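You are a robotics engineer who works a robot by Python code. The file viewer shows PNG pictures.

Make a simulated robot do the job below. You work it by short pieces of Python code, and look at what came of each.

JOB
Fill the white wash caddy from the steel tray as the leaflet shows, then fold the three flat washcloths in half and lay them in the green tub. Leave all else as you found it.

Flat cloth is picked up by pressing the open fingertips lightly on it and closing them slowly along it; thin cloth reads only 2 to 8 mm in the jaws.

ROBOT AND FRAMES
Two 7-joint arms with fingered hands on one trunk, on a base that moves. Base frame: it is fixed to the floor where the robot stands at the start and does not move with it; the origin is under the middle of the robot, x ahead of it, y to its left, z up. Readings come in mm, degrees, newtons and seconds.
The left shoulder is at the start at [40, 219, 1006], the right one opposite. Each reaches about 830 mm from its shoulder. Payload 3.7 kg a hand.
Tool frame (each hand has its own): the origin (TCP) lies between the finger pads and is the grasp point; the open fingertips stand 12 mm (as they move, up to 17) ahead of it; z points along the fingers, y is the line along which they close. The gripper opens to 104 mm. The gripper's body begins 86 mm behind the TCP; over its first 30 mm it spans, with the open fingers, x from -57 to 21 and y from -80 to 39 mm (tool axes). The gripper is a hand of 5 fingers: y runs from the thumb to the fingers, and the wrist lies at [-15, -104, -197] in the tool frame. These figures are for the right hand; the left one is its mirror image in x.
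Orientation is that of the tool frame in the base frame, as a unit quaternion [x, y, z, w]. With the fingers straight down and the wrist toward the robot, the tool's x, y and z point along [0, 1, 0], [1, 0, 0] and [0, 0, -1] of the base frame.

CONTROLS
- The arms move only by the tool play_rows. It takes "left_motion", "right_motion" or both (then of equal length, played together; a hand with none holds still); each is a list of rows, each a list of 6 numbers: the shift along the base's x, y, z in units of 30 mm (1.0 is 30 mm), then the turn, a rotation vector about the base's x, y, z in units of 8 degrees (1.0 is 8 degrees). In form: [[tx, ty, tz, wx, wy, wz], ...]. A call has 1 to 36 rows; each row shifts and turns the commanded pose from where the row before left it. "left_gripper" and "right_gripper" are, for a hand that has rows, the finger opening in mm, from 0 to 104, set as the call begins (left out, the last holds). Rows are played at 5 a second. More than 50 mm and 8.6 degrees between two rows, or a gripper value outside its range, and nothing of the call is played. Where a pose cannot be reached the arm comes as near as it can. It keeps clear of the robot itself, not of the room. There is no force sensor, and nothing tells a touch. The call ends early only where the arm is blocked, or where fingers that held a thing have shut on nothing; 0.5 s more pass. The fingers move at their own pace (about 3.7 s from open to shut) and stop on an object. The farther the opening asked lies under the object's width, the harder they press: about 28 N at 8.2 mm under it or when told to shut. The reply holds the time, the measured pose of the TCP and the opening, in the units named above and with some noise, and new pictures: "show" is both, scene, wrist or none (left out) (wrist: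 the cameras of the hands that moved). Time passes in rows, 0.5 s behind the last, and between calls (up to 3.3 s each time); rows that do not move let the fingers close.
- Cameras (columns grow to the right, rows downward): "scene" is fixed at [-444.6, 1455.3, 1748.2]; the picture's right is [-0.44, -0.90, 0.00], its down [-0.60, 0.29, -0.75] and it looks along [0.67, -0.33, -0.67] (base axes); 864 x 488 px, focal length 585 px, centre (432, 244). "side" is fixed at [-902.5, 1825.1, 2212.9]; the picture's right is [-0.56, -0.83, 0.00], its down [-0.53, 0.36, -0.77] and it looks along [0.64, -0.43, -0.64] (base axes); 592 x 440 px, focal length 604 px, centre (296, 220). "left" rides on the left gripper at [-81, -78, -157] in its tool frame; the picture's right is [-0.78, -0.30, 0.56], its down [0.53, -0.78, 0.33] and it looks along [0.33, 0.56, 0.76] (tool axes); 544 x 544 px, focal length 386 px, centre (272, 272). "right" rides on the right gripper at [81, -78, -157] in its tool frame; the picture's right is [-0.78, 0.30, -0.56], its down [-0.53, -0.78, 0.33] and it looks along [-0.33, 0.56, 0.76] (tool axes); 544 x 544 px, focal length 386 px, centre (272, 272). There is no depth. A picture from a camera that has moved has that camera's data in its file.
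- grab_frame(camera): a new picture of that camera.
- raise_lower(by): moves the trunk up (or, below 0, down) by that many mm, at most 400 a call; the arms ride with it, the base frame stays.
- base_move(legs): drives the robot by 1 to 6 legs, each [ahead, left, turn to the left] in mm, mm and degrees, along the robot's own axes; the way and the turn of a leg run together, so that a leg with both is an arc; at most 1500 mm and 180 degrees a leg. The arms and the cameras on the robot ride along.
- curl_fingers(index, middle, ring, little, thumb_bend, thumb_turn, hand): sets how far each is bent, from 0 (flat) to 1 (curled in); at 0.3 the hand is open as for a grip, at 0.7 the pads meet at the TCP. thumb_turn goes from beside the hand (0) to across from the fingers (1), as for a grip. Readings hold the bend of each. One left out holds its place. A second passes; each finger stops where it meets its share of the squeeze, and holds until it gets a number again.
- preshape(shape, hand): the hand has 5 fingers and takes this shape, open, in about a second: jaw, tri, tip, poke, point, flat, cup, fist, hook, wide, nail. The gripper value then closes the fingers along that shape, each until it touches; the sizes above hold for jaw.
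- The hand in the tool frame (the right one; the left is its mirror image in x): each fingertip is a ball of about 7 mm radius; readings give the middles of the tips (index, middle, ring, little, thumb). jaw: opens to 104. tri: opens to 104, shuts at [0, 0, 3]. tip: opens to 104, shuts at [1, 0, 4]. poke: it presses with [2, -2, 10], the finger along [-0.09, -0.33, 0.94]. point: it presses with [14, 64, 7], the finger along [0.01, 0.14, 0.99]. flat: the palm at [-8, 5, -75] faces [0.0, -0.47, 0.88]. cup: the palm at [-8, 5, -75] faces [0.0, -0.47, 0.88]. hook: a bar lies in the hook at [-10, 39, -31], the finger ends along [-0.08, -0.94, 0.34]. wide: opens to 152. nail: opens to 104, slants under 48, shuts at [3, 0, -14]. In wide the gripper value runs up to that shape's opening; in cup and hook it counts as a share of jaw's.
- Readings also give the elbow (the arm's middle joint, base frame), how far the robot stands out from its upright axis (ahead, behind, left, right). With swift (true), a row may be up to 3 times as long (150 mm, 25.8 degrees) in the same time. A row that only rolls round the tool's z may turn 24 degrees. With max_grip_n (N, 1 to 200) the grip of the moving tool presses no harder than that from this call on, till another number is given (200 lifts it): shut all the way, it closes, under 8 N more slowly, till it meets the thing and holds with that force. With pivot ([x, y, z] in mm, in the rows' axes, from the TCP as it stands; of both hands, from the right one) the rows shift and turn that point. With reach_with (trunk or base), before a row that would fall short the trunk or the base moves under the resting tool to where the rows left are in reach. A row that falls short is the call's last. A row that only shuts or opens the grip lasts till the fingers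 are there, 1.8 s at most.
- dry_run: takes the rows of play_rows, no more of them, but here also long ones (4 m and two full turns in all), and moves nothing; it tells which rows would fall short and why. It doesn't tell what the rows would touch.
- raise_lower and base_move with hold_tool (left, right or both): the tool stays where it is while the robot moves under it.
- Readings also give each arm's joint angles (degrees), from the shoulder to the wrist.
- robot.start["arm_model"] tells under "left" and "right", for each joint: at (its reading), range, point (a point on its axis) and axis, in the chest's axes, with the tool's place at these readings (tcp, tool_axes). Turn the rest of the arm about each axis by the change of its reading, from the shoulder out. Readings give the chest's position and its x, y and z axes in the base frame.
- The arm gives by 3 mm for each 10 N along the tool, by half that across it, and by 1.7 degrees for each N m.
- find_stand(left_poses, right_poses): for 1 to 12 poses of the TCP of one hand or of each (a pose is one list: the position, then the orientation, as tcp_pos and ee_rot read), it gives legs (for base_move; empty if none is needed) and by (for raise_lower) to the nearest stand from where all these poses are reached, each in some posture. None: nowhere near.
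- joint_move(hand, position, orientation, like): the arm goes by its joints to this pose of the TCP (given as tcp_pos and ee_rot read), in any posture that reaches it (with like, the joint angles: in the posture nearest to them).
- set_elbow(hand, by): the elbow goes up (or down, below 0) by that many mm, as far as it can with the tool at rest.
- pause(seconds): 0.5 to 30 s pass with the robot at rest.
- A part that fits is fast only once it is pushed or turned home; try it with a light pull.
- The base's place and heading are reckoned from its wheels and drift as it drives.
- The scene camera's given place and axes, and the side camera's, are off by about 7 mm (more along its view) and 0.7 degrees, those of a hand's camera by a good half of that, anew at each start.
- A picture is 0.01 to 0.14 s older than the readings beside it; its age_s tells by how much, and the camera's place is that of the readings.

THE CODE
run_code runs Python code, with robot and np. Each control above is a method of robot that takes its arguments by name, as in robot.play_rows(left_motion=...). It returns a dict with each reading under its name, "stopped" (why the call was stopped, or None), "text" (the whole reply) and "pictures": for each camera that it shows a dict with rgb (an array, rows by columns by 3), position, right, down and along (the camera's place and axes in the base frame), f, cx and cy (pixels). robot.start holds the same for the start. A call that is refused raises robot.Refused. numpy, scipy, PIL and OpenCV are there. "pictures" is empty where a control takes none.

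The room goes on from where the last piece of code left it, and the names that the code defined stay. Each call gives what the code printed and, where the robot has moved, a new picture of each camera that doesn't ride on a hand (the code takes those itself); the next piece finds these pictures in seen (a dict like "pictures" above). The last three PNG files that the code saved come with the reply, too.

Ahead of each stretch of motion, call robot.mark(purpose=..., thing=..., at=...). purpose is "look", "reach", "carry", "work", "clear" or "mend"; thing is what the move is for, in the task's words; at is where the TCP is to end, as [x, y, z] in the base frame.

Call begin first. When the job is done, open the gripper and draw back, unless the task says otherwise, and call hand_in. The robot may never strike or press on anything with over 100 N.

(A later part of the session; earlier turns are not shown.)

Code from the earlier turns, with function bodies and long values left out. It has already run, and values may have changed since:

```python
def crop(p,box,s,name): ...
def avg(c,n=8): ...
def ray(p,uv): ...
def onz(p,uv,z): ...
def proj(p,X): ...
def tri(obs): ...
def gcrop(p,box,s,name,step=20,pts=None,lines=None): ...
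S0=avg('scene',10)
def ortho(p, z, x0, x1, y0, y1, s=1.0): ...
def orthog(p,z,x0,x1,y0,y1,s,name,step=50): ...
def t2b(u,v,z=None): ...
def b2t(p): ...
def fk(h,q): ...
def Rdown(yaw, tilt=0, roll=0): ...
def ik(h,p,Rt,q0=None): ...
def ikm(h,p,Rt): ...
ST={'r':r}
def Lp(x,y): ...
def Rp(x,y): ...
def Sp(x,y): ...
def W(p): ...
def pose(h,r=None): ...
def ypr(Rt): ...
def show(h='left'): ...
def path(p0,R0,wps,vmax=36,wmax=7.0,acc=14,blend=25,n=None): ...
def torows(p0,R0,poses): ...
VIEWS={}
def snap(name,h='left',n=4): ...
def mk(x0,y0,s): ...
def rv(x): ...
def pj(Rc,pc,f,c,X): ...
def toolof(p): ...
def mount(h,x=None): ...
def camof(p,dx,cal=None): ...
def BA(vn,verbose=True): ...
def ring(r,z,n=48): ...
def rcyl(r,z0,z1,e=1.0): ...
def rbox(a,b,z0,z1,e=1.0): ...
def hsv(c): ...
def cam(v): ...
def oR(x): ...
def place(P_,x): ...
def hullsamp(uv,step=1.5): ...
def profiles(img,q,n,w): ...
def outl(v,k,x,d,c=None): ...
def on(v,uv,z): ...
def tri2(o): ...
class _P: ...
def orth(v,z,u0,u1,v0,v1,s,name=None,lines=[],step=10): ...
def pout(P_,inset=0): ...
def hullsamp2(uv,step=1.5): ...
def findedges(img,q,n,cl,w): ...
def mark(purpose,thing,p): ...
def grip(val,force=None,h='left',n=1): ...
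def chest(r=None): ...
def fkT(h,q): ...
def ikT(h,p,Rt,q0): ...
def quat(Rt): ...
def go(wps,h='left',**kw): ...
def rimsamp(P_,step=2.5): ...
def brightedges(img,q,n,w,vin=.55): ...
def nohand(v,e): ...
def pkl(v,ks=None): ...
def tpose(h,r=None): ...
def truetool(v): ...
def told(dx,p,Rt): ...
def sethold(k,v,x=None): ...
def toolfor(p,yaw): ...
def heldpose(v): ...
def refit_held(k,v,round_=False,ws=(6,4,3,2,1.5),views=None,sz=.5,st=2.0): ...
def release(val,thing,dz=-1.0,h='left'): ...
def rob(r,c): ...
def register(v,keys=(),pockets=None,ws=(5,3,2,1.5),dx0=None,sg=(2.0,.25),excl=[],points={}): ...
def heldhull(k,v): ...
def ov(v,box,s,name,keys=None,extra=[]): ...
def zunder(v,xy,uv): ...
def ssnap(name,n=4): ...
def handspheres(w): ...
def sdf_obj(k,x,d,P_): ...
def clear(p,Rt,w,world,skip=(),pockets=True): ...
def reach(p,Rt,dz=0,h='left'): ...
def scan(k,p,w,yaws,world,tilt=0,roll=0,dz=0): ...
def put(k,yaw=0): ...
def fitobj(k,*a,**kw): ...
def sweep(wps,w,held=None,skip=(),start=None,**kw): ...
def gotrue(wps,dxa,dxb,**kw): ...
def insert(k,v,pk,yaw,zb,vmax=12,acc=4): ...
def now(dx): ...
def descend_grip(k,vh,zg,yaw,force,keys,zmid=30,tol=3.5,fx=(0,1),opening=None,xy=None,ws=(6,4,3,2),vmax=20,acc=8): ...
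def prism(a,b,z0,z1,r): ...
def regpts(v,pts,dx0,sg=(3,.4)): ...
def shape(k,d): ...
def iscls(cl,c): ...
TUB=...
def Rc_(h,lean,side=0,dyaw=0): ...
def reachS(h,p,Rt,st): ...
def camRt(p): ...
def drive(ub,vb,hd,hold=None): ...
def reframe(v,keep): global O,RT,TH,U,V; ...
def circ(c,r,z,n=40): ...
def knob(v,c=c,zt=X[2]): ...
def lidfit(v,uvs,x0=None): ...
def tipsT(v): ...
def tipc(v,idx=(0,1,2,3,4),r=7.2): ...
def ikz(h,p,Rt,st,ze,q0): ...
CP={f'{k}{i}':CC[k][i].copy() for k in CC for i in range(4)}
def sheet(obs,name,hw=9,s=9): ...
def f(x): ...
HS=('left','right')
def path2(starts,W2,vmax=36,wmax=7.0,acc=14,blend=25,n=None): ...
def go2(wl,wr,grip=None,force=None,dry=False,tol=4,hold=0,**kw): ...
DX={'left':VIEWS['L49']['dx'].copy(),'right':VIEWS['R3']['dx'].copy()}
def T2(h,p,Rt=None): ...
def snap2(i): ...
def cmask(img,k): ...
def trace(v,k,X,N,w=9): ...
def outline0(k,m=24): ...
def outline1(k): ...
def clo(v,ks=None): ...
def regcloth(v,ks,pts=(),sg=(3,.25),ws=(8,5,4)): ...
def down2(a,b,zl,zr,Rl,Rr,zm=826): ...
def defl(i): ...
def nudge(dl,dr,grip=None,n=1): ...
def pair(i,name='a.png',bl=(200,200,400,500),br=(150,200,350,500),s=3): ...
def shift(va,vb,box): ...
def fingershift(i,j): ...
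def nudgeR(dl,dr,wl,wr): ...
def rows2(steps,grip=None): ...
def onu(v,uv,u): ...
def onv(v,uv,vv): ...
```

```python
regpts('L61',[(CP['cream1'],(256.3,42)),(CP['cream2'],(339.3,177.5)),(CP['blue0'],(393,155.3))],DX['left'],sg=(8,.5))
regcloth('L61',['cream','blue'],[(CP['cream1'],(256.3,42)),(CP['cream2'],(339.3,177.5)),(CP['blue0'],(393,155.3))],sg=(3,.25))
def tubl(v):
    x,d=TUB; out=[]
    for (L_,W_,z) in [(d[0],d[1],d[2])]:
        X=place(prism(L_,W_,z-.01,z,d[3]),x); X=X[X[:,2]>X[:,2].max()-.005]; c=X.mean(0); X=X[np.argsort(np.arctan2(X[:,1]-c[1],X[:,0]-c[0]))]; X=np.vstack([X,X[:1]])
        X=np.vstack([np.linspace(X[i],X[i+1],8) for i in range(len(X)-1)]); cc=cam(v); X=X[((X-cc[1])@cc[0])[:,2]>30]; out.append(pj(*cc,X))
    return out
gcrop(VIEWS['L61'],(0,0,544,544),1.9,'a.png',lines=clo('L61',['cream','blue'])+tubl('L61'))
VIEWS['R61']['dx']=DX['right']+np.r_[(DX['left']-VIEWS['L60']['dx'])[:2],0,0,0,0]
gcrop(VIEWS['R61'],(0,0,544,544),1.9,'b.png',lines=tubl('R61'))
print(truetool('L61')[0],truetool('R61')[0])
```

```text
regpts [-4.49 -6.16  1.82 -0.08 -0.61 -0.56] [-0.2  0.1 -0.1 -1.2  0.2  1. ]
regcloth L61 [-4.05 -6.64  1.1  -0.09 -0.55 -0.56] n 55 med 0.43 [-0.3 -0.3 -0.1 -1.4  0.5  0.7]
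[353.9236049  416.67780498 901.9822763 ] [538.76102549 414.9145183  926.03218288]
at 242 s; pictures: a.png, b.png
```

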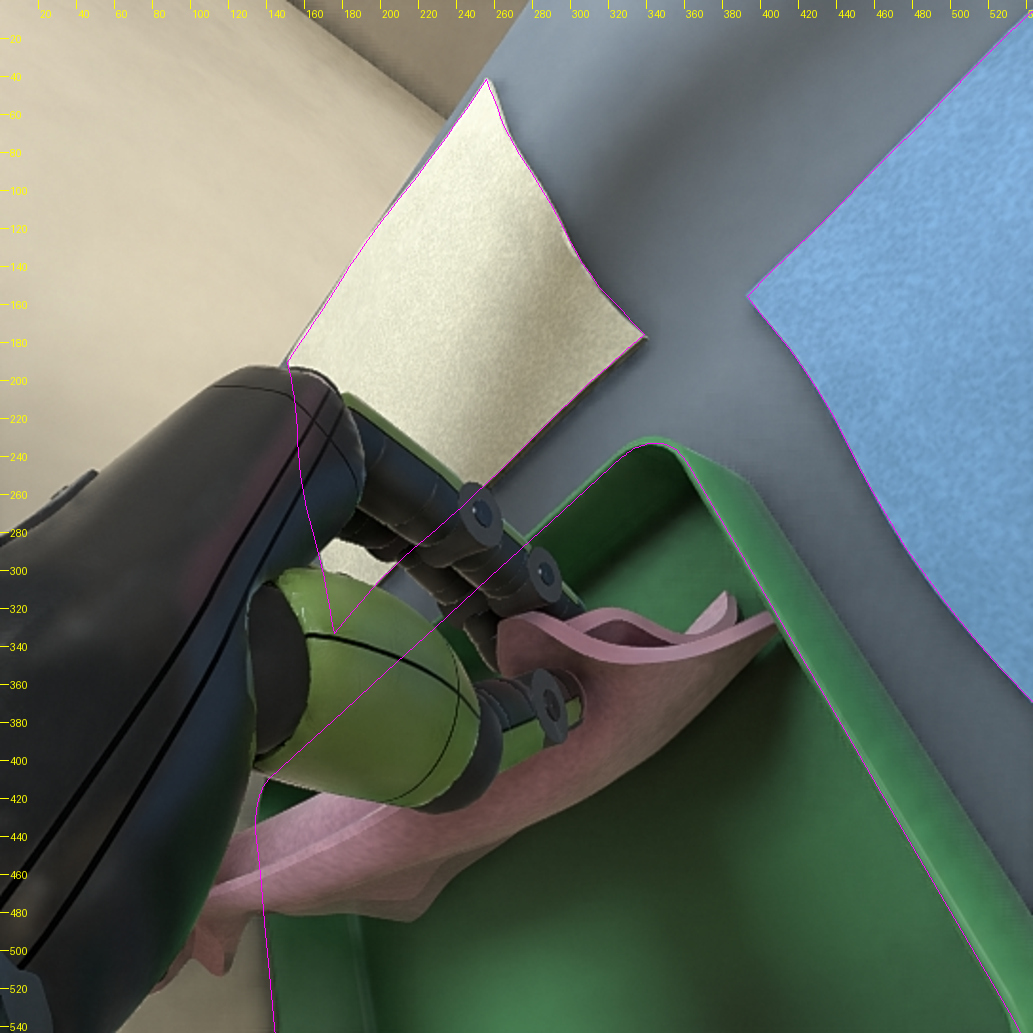

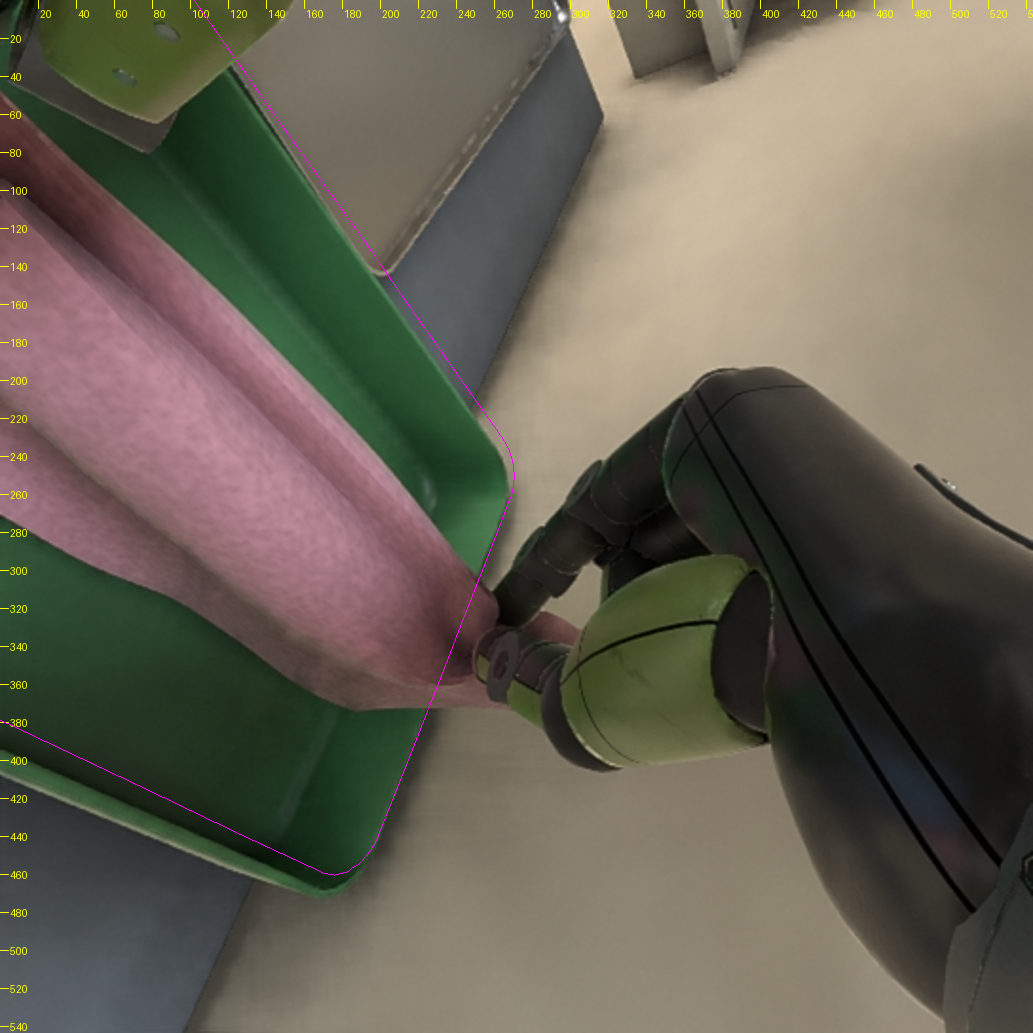

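```python
print('near corners',on('L61',(383,311),810).round(0),on('L61',(409,323),808).round(0))
print('front edge',[on('L61',q,808).round(0).tolist() for q in [(380,365),(340,401),(290,429),(245,453)]],tri2([('L61',(213,484)),('S15',(478.5,191))]).round(0),tri2([('L61',(114,512)),('S15',(477,169))]).round(0))
print('scene edge',[on('S15',q,808).round(0).tolist() for q in [(478.5,191),(485,198),(499,207)]])
print('rear edge',[on('R61',q,809).round(0).tolist() for q in [(2,272),(50,299),(95,318),(140,350),(187,373)]])
gcrop(VIEWS['R61'],(0,0,320,500),2.1,'b.png'); gcrop(VIEWS['L61'],(260,200,544,544),3,'a.png')
print('tub rim R',[on('R61',q,852.5).round(0)[:2].tolist() for q in [(1,409),(80,438),(160,469),(121,35),(185,128),(250,214),(252,295),(205,425)]])
print('tub rim L',[on('L61',q,852.5).round(0)[:2].tolist() for q in [(277,283),(325,238),(375,252),(450,385),(540,533)]])
print('tub rim S',[on('S15',q,852.5).round(0)[:2].tolist() for q in [(441,193),(470,217),(498,239),(555,205),(565,213),(445,185),(475,171)]])
```

```text
near corners [337. 394. 810.] [327. 409. 808.]
front edge [[357.0, 422.0, 808.0], [397.0, 429.0, 808.0], [448.0, 428.0, 808.0], [504.0, 426.0, 808.0]] [557. 433. 814.] [561. 441. 893.]
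scene edge [[571.0, 421.0, 808.0], [538.0, 427.0, 808.0], [489.0, 423.0, 808.0]]
rear edge [[458.0, 403.0, 809.0], [486.0, 406.0, 809.0], [516.0, 412.0, 809.0], [557.0, 412.0, 809.0], [606.0, 419.0, 809.0]]
tub rim R [[480.0, 345.0], [520.0, 347.0], [578.0, 349.0], [411.0, 535.0], [472.0, 534.0], [556.0, 538.0], [595.0, 485.0], [601.0, 383.0]]
tub rim L [[379.0, 351.0], [331.0, 350.0], [307.0, 381.0], [308.0, 460.0], [307.0, 518.0]]
tub rim S [[578.0, 542.0], [462.0, 544.0], [363.0, 543.0], [373.0, 349.0], [337.0, 352.0], [598.0, 513.0], [599.0, 413.0]]
at 242 s; pictures: b.png, a.png
```

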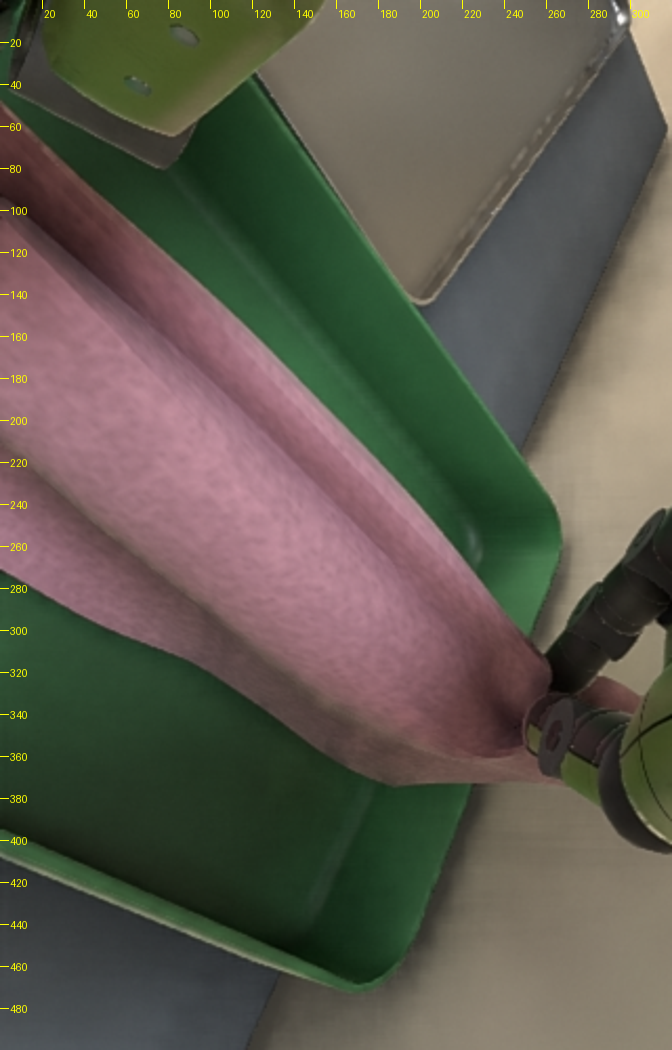

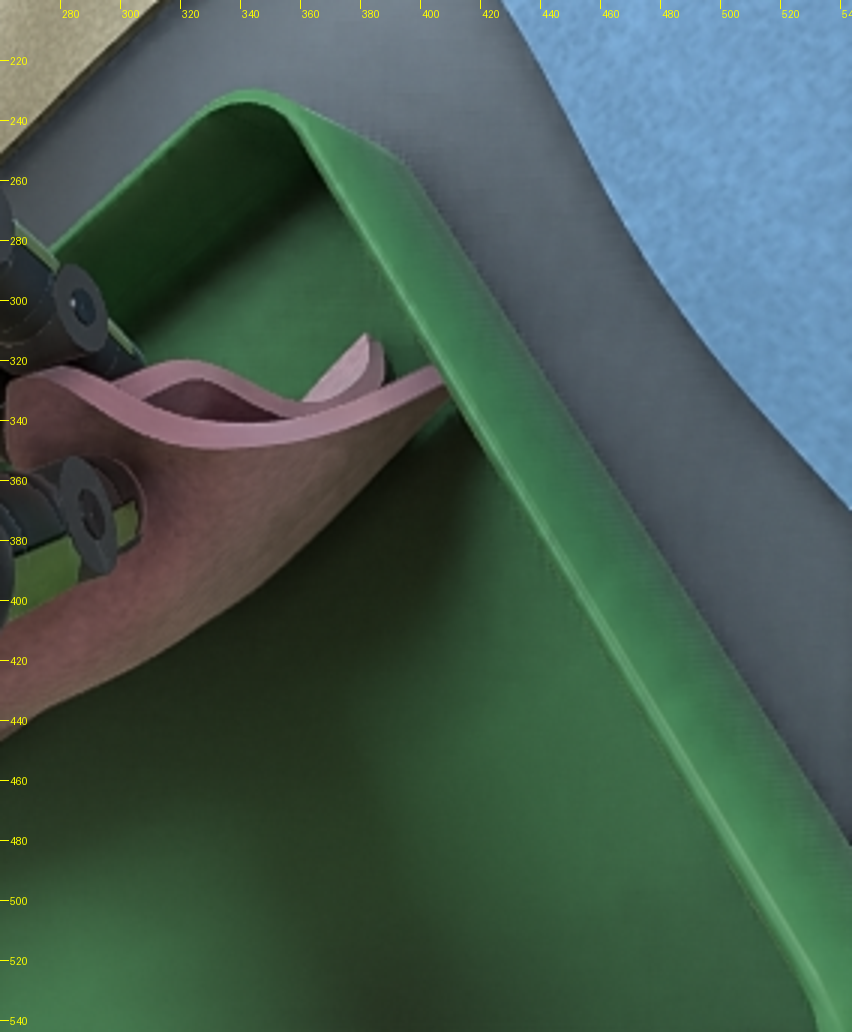

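```python
DX['right']=VIEWS['R61']['dx']+np.array([0,5,0,0,0,0]); VIEWS['R61']['dx']=DX['right'].copy()
TUB=(np.array([453.7,446.5,803.5,.4,0,0]),np.array([291.5,193.,49.08,20,2.29]))
go2([T2('left',(354,412,902)),T2('left',(354,440,870)),T2('left',(354,490,826))],[T2('right',(531,376,931)),T2('right',(535,440,885)),T2('right',(536,503,828),Rc_('right',29))],dry=True)
go2([T2('left',(354,411,903))],[T2('right',(530,375,931))],vmax=12,acc=4)
snap2(62); pair(62,'a.png',(60,180,544,544),(0,100,400,500),1.9)
ssnap('S16'); VIEWS['S16']['cT']=S0['cT']; gcrop(VIEWS['S16'],(430,130,590,260),6,'b.png')
```

```text
8 every row is in reach
left tcp [357.2 416.7 902.7] ypr [-89.3   0.3  11.9] open 0.0 q [ 89.   7. -94.  67. 112. -52. -54.] elb [ 113.  723. 1121.] chest z 1125.1 stopped None
right tcp [517.4 373.1 928.5] ypr [ 89.9  -0.8 -25.7] open 7.7 q [ 89.  36. -90.  63. 107. -49. -66.] elb [ 204.  100. 1121.] chest z 1125.1 stopped None
at 244 s; pictures: scene, side, a.png, b.png
```

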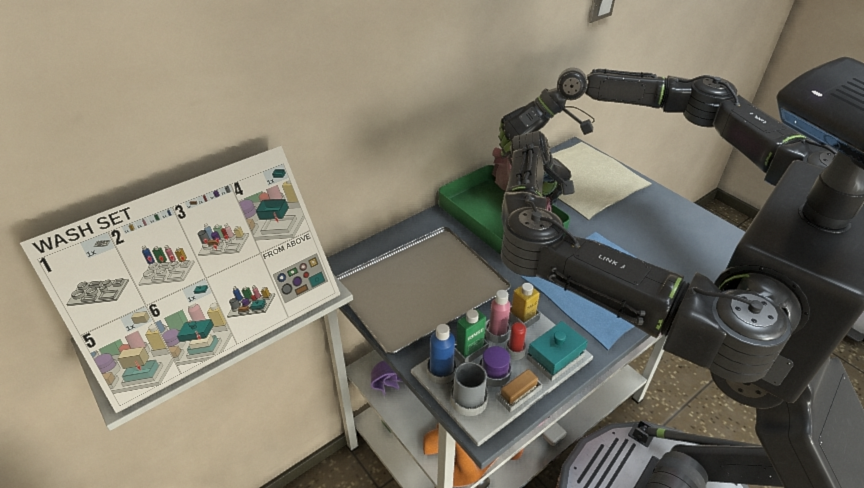

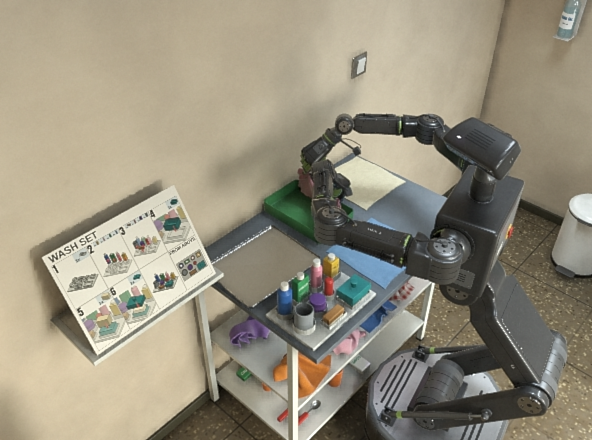

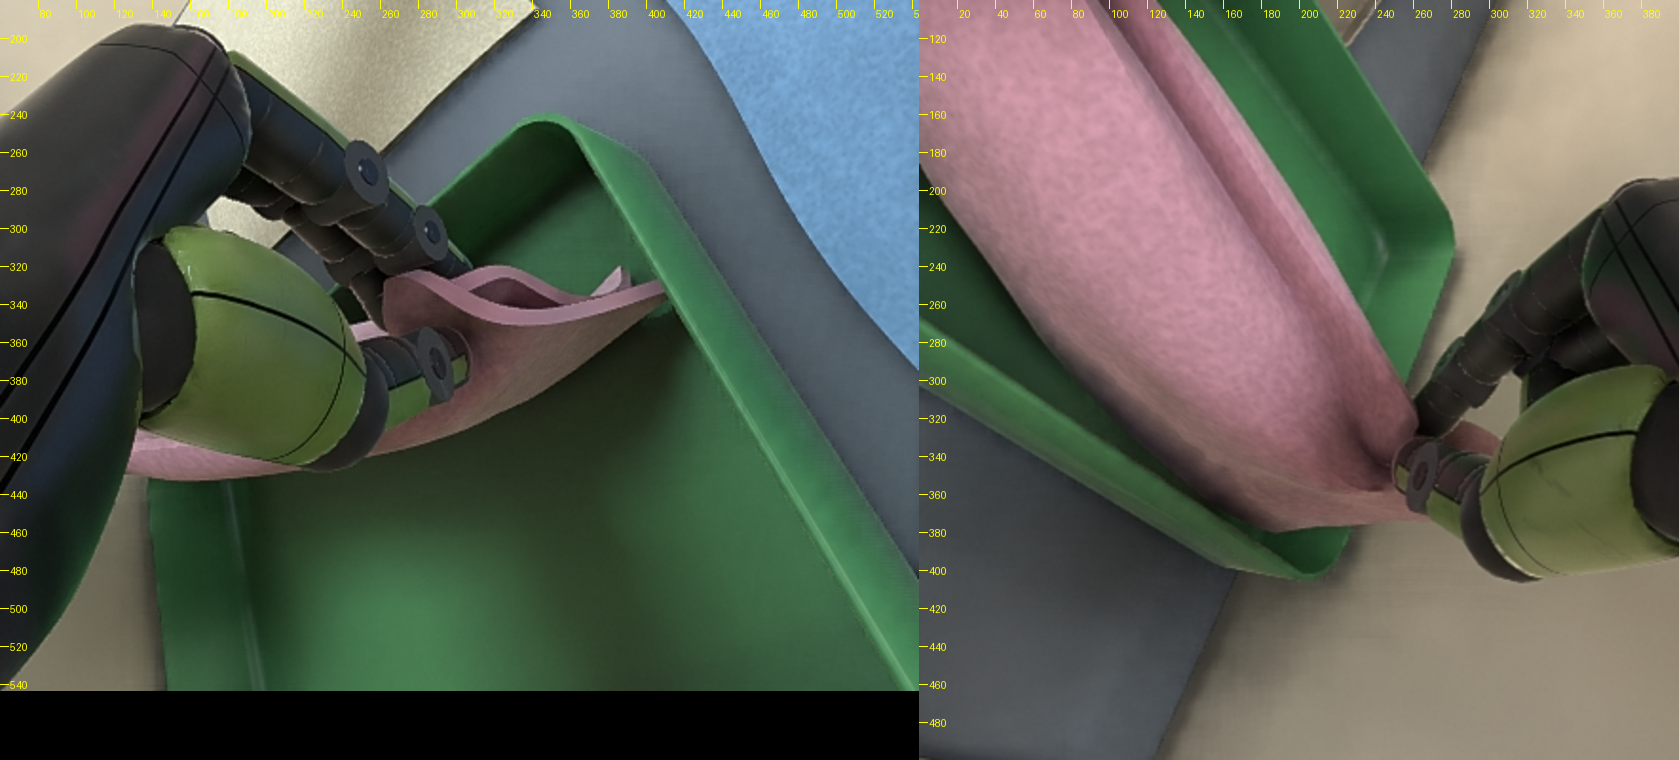

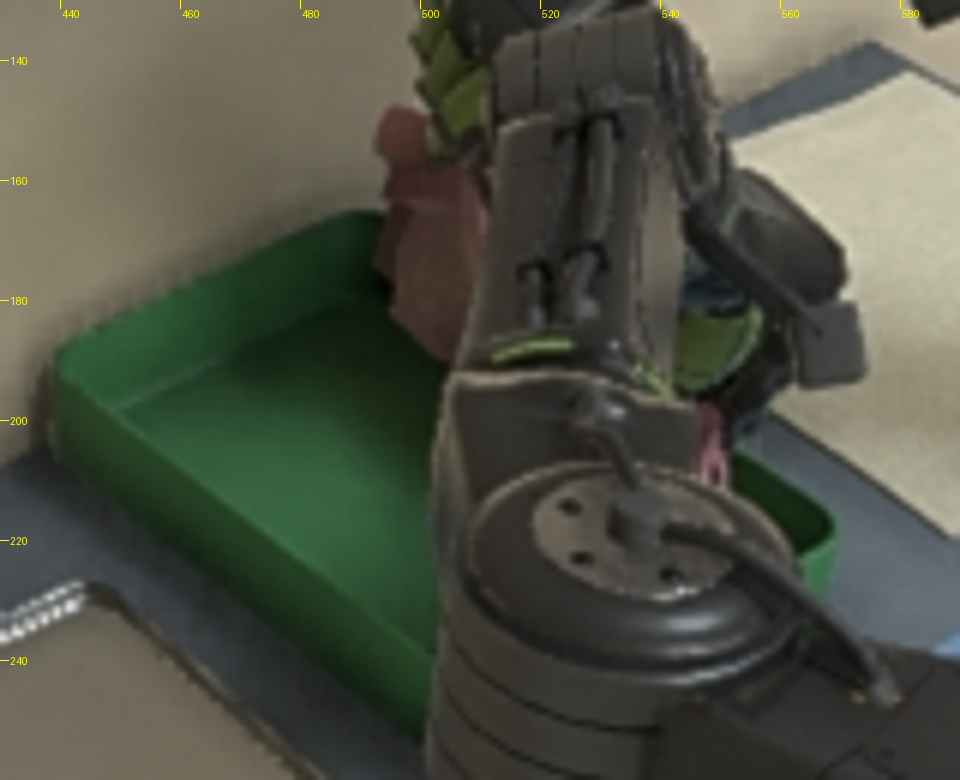

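```python
mark('carry','pink washcloth',(354,490,826))
go2([T2('left',(354,418,900)),T2('left',(354,432,886)),T2('left',(354,465,855)),T2('left',(354,489,827))],
    [T2('right',(533,391,918)),T2('right',(536,417,903)),T2('right',(537,462,864)),T2('right',(537,497,829))],vmax=12,acc=4,blend=10)
snap2(63); pair(63,'a.png',(0,0,544,544),(0,0,544,544),1.5)
ssnap('S17'); VIEWS['S17']['cT']=S0['cT']; gcrop(VIEWS['S17'],(430,130,590,260),6,'b.png')
```

```text
left tcp [358.6 495.5 826.2] ypr [-89.4   0.2  11.9] open 0.0 q [ 81.  15. -94.  67. 112. -50. -66.] elb [  93.  767. 1075.] chest z 1123.8 stopped None
right tcp [524. 494. 827.] ypr [ 89.9  -0.7 -25.7] open 7.7 q [ 79.  14. -90.  42. 105. -40. -69.] elb [ 217.  219. 1066.] chest z 1123.8 stopped None
at 249 s; pictures: scene, side, a.png, b.png
```

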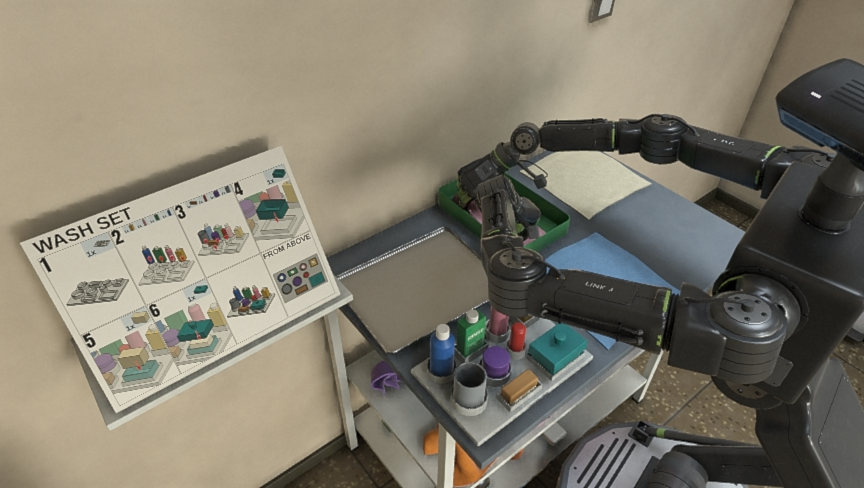

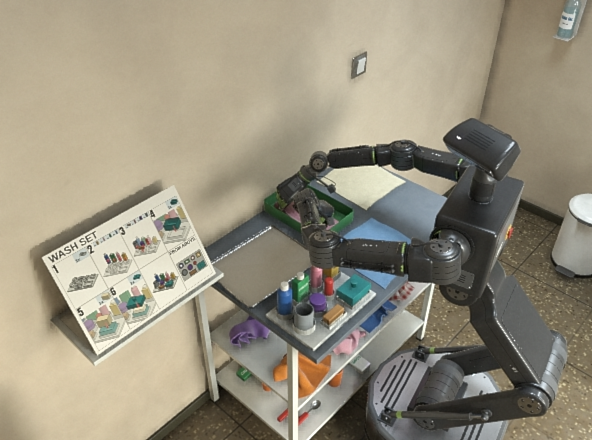

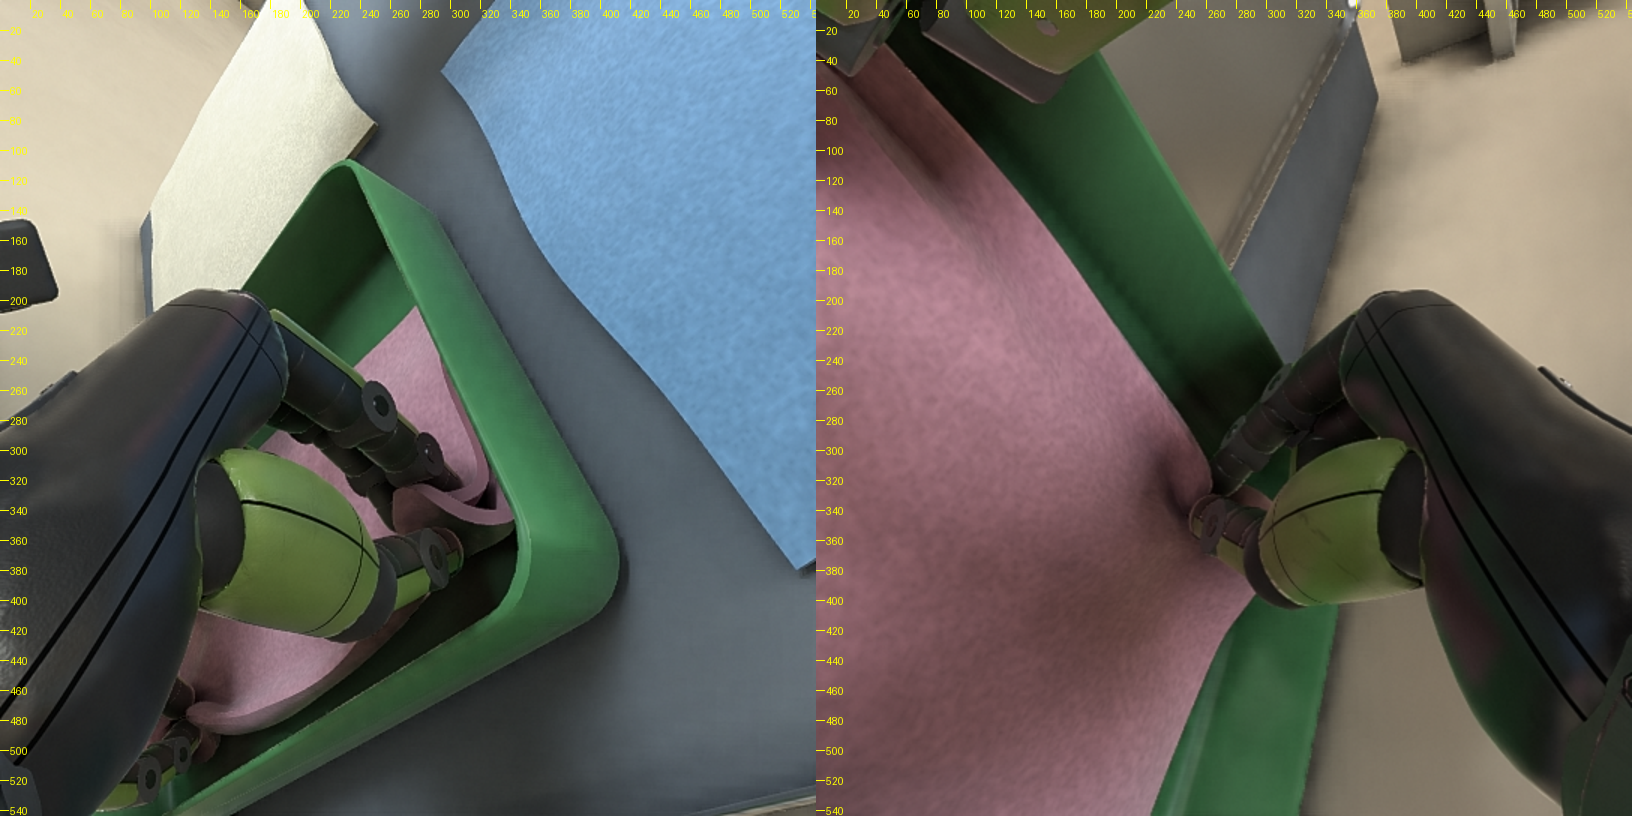

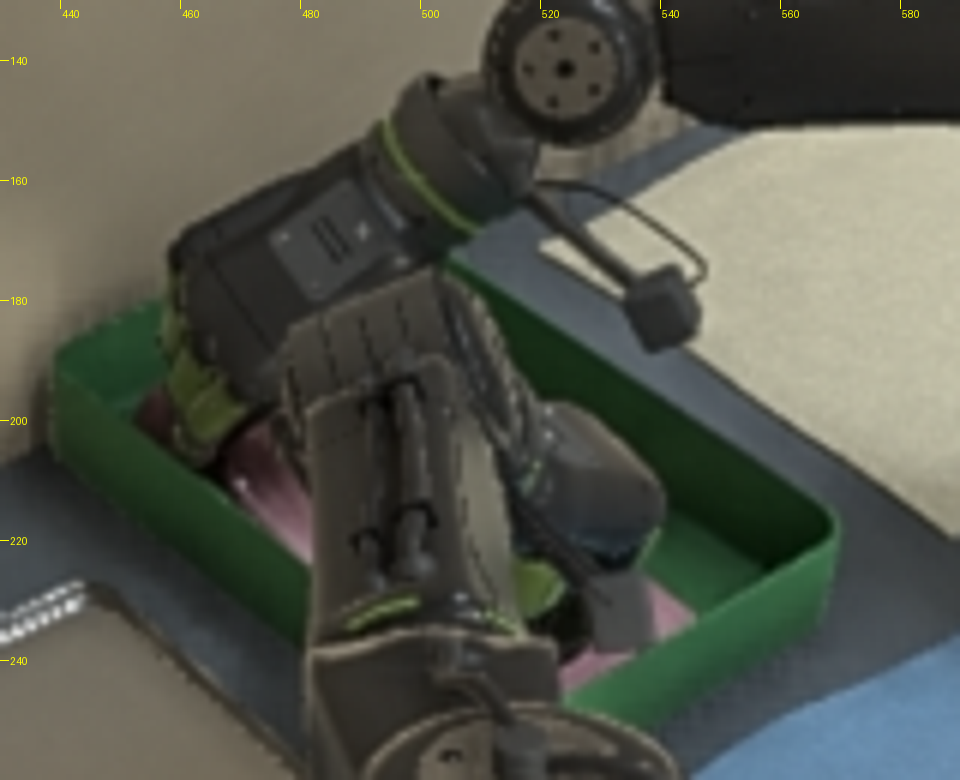

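```python
mark('clear','pink washcloth',(354,485,900))
rows2([([0,0,0],[0,-2,1]),([0,0,0],[0,-2,1]),([0,0,0],[0,-2,1]),([0,0,1],[0,-1,1])],grip=27)
print(ST['r']['left_fingertips'],ST['r']['right_fingertips'])
snap2(64); pair(64,'a.png',(80,160,420,544),(0,160,400,544),2.1)
```

```text
left tcp [358.5 495.4 826.4] ypr [-89.4   0.2  11.9] open 28.6 q [ 81.  15. -94.  67. 112. -50. -66.] elb [  93.  768. 1075.] chest z 1123.8 stopped None
right tcp [524.2 487.1 831.1] ypr [ 89.9  -0.7 -25.7] open 28.2 q [ 80.  16. -90.  44. 105. -40. -68.] elb [ 217.  210. 1068.] chest z 1123.8 stopped None
[[-9.2, 19.6, 4.8], [7.8, 21.5, 4.4], [25.6, -6.8, -55.3], [36.3, -8.1, -61.8], [-0.3, -21.7, 3.6]] [[-0.8, 21.3, 3.9], [-8.4, -4.1, -47.0], [-24.6, -7.4, -55.0], [-36.4, -7.5, -61.7], [0.2, -21.8, 2.0]]
at 250 s; pictures: scene, side, a.png
```

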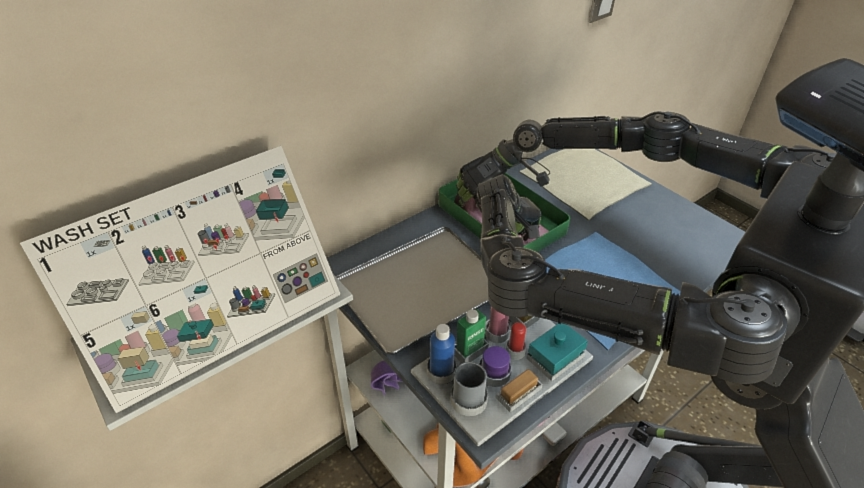

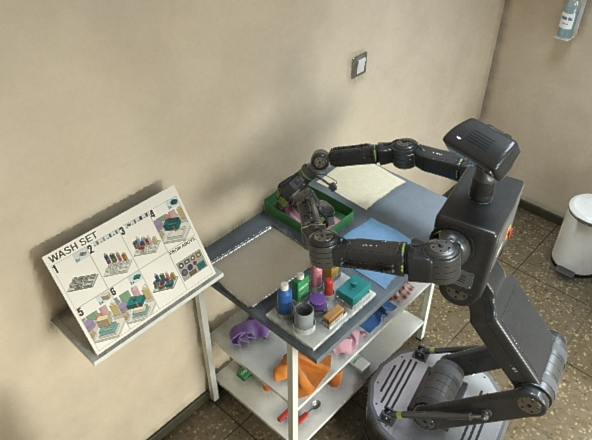

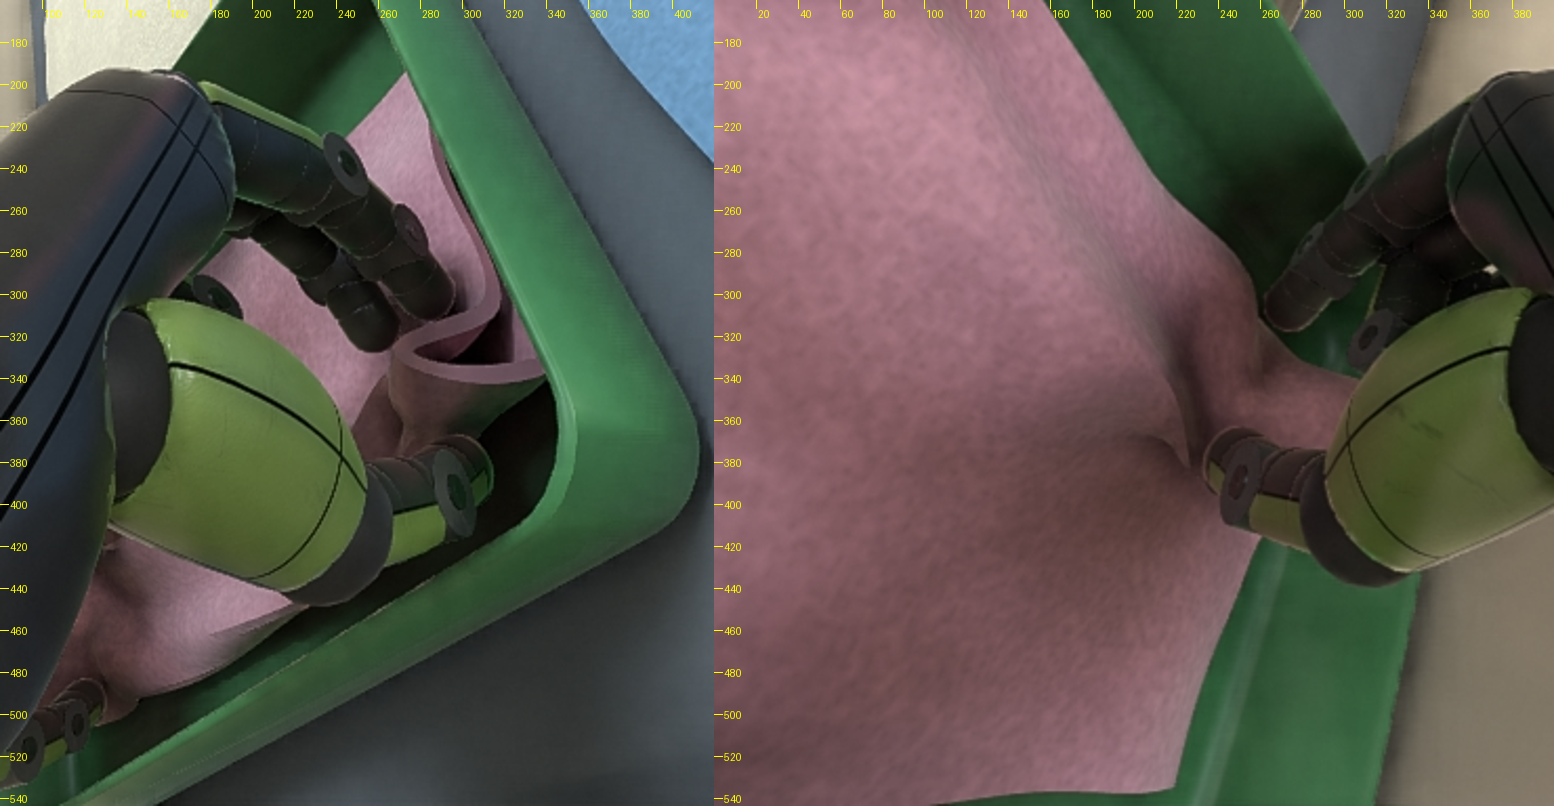

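```python
go2([T2('left',(352,486,860)),T2('left',(352,470,885))],[T2('right',(532,486,865)),T2('right',(530,470,890))],vmax=16,acc=6,blend=10)
snap2(65); pair(65,'a.png',(60,100,544,544),(0,100,484,544),1.75)
ssnap('S18'); VIEWS['S18']['cT']=S0['cT']; gcrop(VIEWS['S18'],(430,130,590,260),6,'b.png')
```

```text
left tcp [356.8 475.8 884.2] ypr [-89.3   0.3  11.9] open 28.6 q [ 86.  14. -93.  70. 112. -53. -60.] elb [  98.  764. 1106.] chest z 1126.6 stopped None
right tcp [517.9 468.5 888.2] ypr [ 89.9  -0.8 -25.7] open 28.2 q [ 86.  22. -92.  54. 104. -43. -61.] elb [ 220.  176. 1103.] chest z 1126.6 stopped None
at 251 s; pictures: scene, side, a.png, b.png
```

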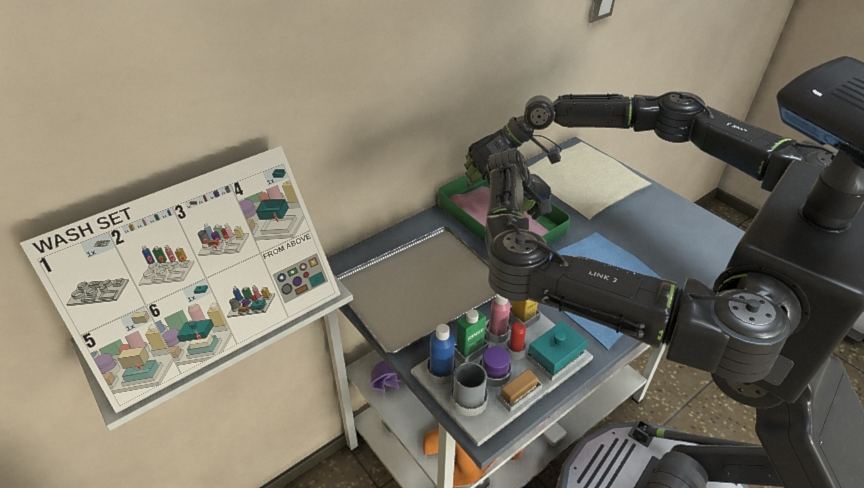

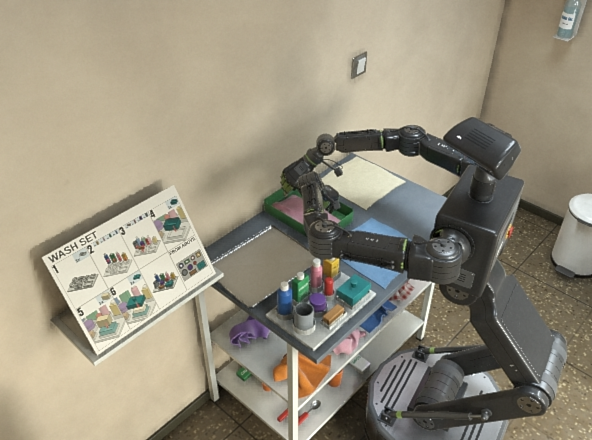

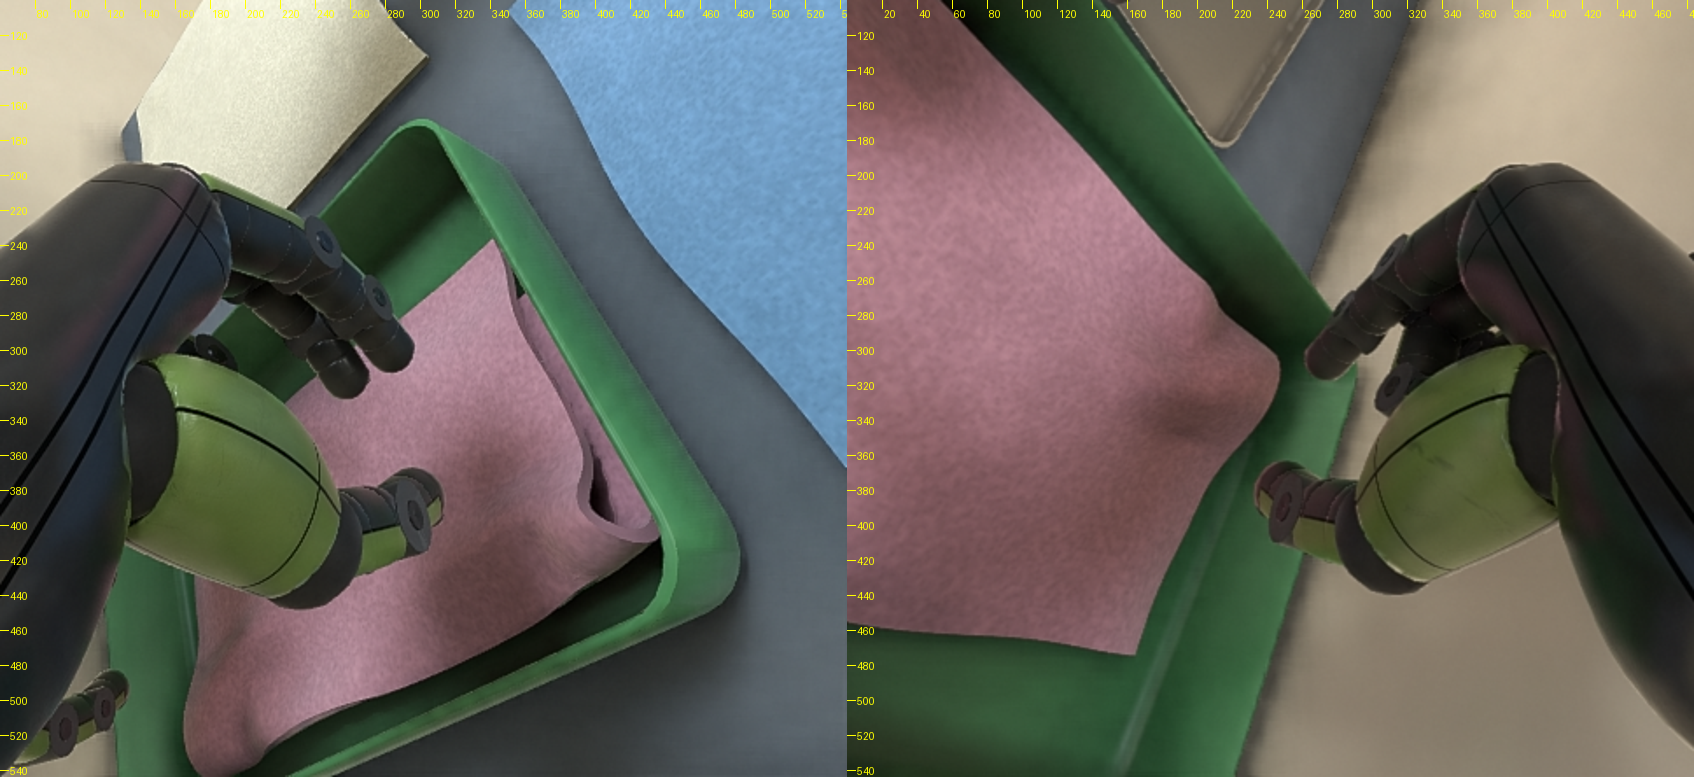

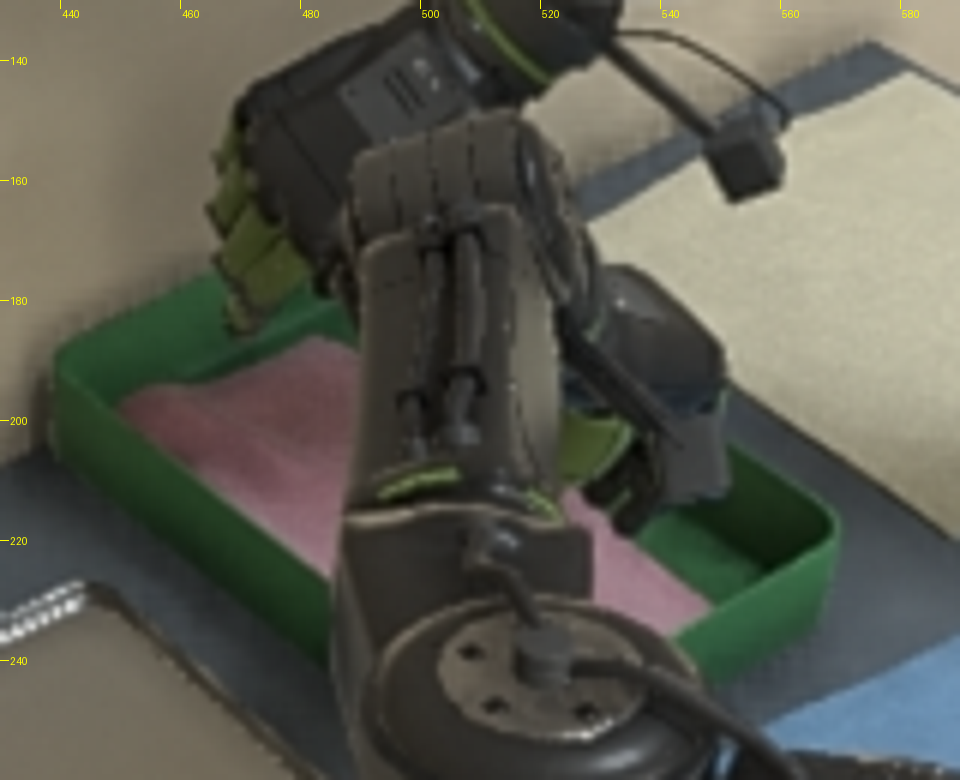

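```python
regcloth('L65',['cream','blue'],[(CP['cream2'],(304.3,132))],sg=(2,.25))
print('top near corner',on('L65',(341,237),813).round(0),tri2([('L65',(341,237)),('L64',(275,193))]).round(0),'bottom corner',on('L65',(356,269),809.5).round(0))
print('far top corner',on('R65',(164,474),812).round(0),tri2([('R65',(164,474)),('R64',(219,535)),('S18',(482,186))]).round(0))
print('edge R',[on('R65',q,812).round(0)[:2].tolist() for q in [(2,456),(60,461),(110,465)]])
print('crease L',[on('L65',q,815).round(0)[:2].tolist() for q in [(433,410),(400,428),(360,458),(310,487),(250,509),(200,540)]])
print('crease R',[on('R65',q,820).round(0)[:2].tolist() for q in [(55,101),(120,167),(170,225),(208,268),(245,305)]])
print('far bump',tri2([('R65',(245,310)),('L65',(168,528)),('S18',(451,196))]).round(0))
gcrop(VIEWS['L65'],(300,200,470,450),4,'a.png')
orth('L65',812,290,610,340,560,3,'b.png',step=20)
```

```text
regcloth L65 [-3.36 -7.96  1.7  -0.04 -0.51 -0.51] n 52 med 0.35 [-0.4 -0.8]
top near corner [330. 391. 813.] [336. 383. 801.] bottom corner [333. 417. 810.]
far top corner [580. 403. 812.] [579. 404. 812.]
edge R [[486.0, 385.0], [512.0, 391.0], [540.0, 397.0]]
crease L [[329.0, 514.0], [351.0, 515.0], [382.0, 520.0], [425.0, 523.0], [485.0, 520.0], [551.0, 525.0]]
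crease R [[405.0, 523.0], [446.0, 525.0], [490.0, 524.0], [532.0, 524.0], [580.0, 526.0]]
far bump [570. 512. 832.]
at 251 s; pictures: a.png, b.png
```

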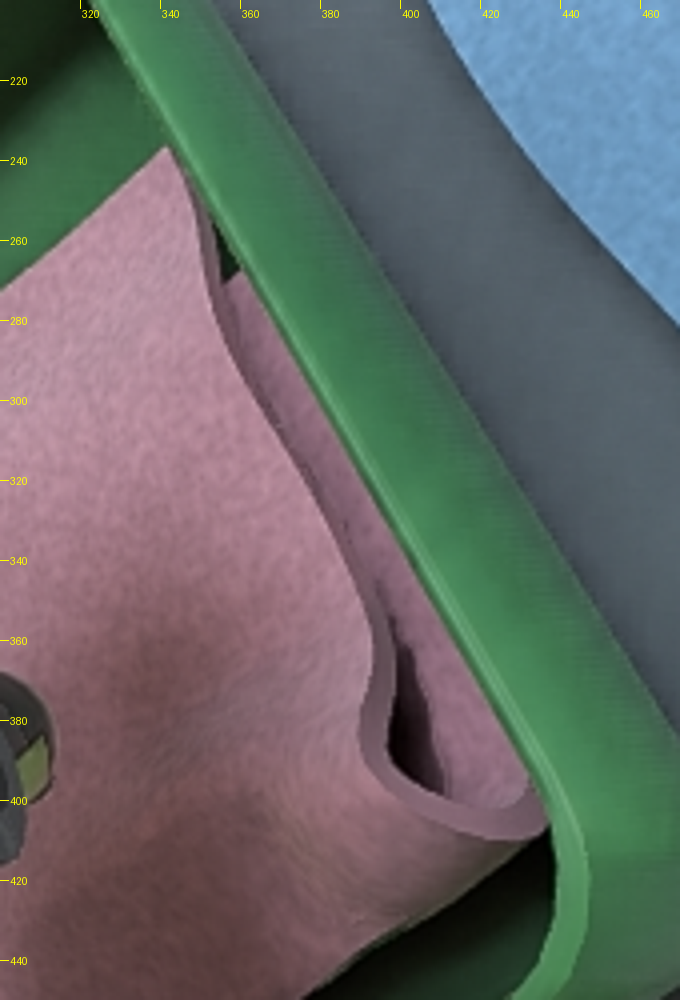

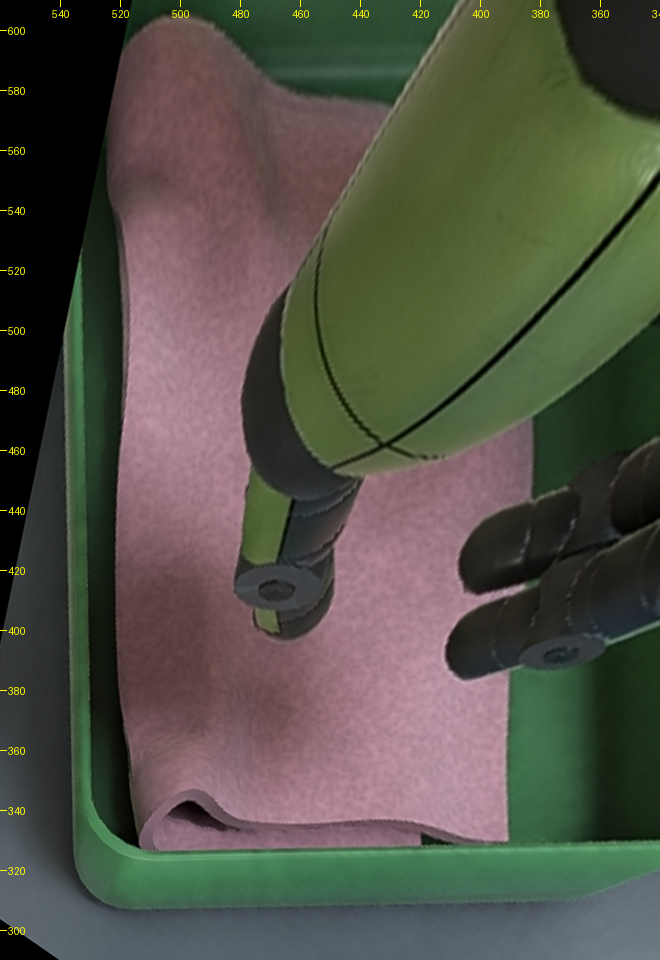

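```python
def curve3(va,pa,vb,pb):
    from scipy.interpolate import splprep,splev
    def dense(p,n): t,_=splprep(np.array(p,float).T,s=0,k=2); return np.array(splev(np.linspace(0,1,n),t)).T
    A=dense(pa,60);B=dense(pb,400); out=[]
    for i,a_ in enumerate(A):
        lo=max(0,int(i/59*399)-45); hi=min(400,int(i/59*399)+45); best=None
        for b_ in B[lo:hi]:
            X=tri2([(va,a_),(vb,b_)]); e=np.linalg.norm(pj(*cam(va),X)-a_)
            if best is None or e<best[0]: best=(e,X)
        out.append(best[1])
    return np.array(out)
for a_,b_ in [((321,195),None),((350,294),(305,282)),((326,308),(271,300)),((352,366),(296,360)),((402,364),(354,356))]:
    if b_: print(tri2([('L56',a_),('L57',b_)]).round(1))
gcrop(VIEWS['L59'],(260,300,480,460),5.5,'a.png')
g=VIEWS['L65']['rgb'].astype(float); g=np.clip((g-60)*1.7,0,255).astype(np.uint8); gcrop(g,(150,330,450,544),4.4,'b.png')
```

```text
[ 61.  113.2 793.3]
[ 64.4 127.9 823.3]
[ 64.1 162.2 822.7]
[ 47.8 168.1 802.5]
at 251 s; pictures: a.png, b.png
```

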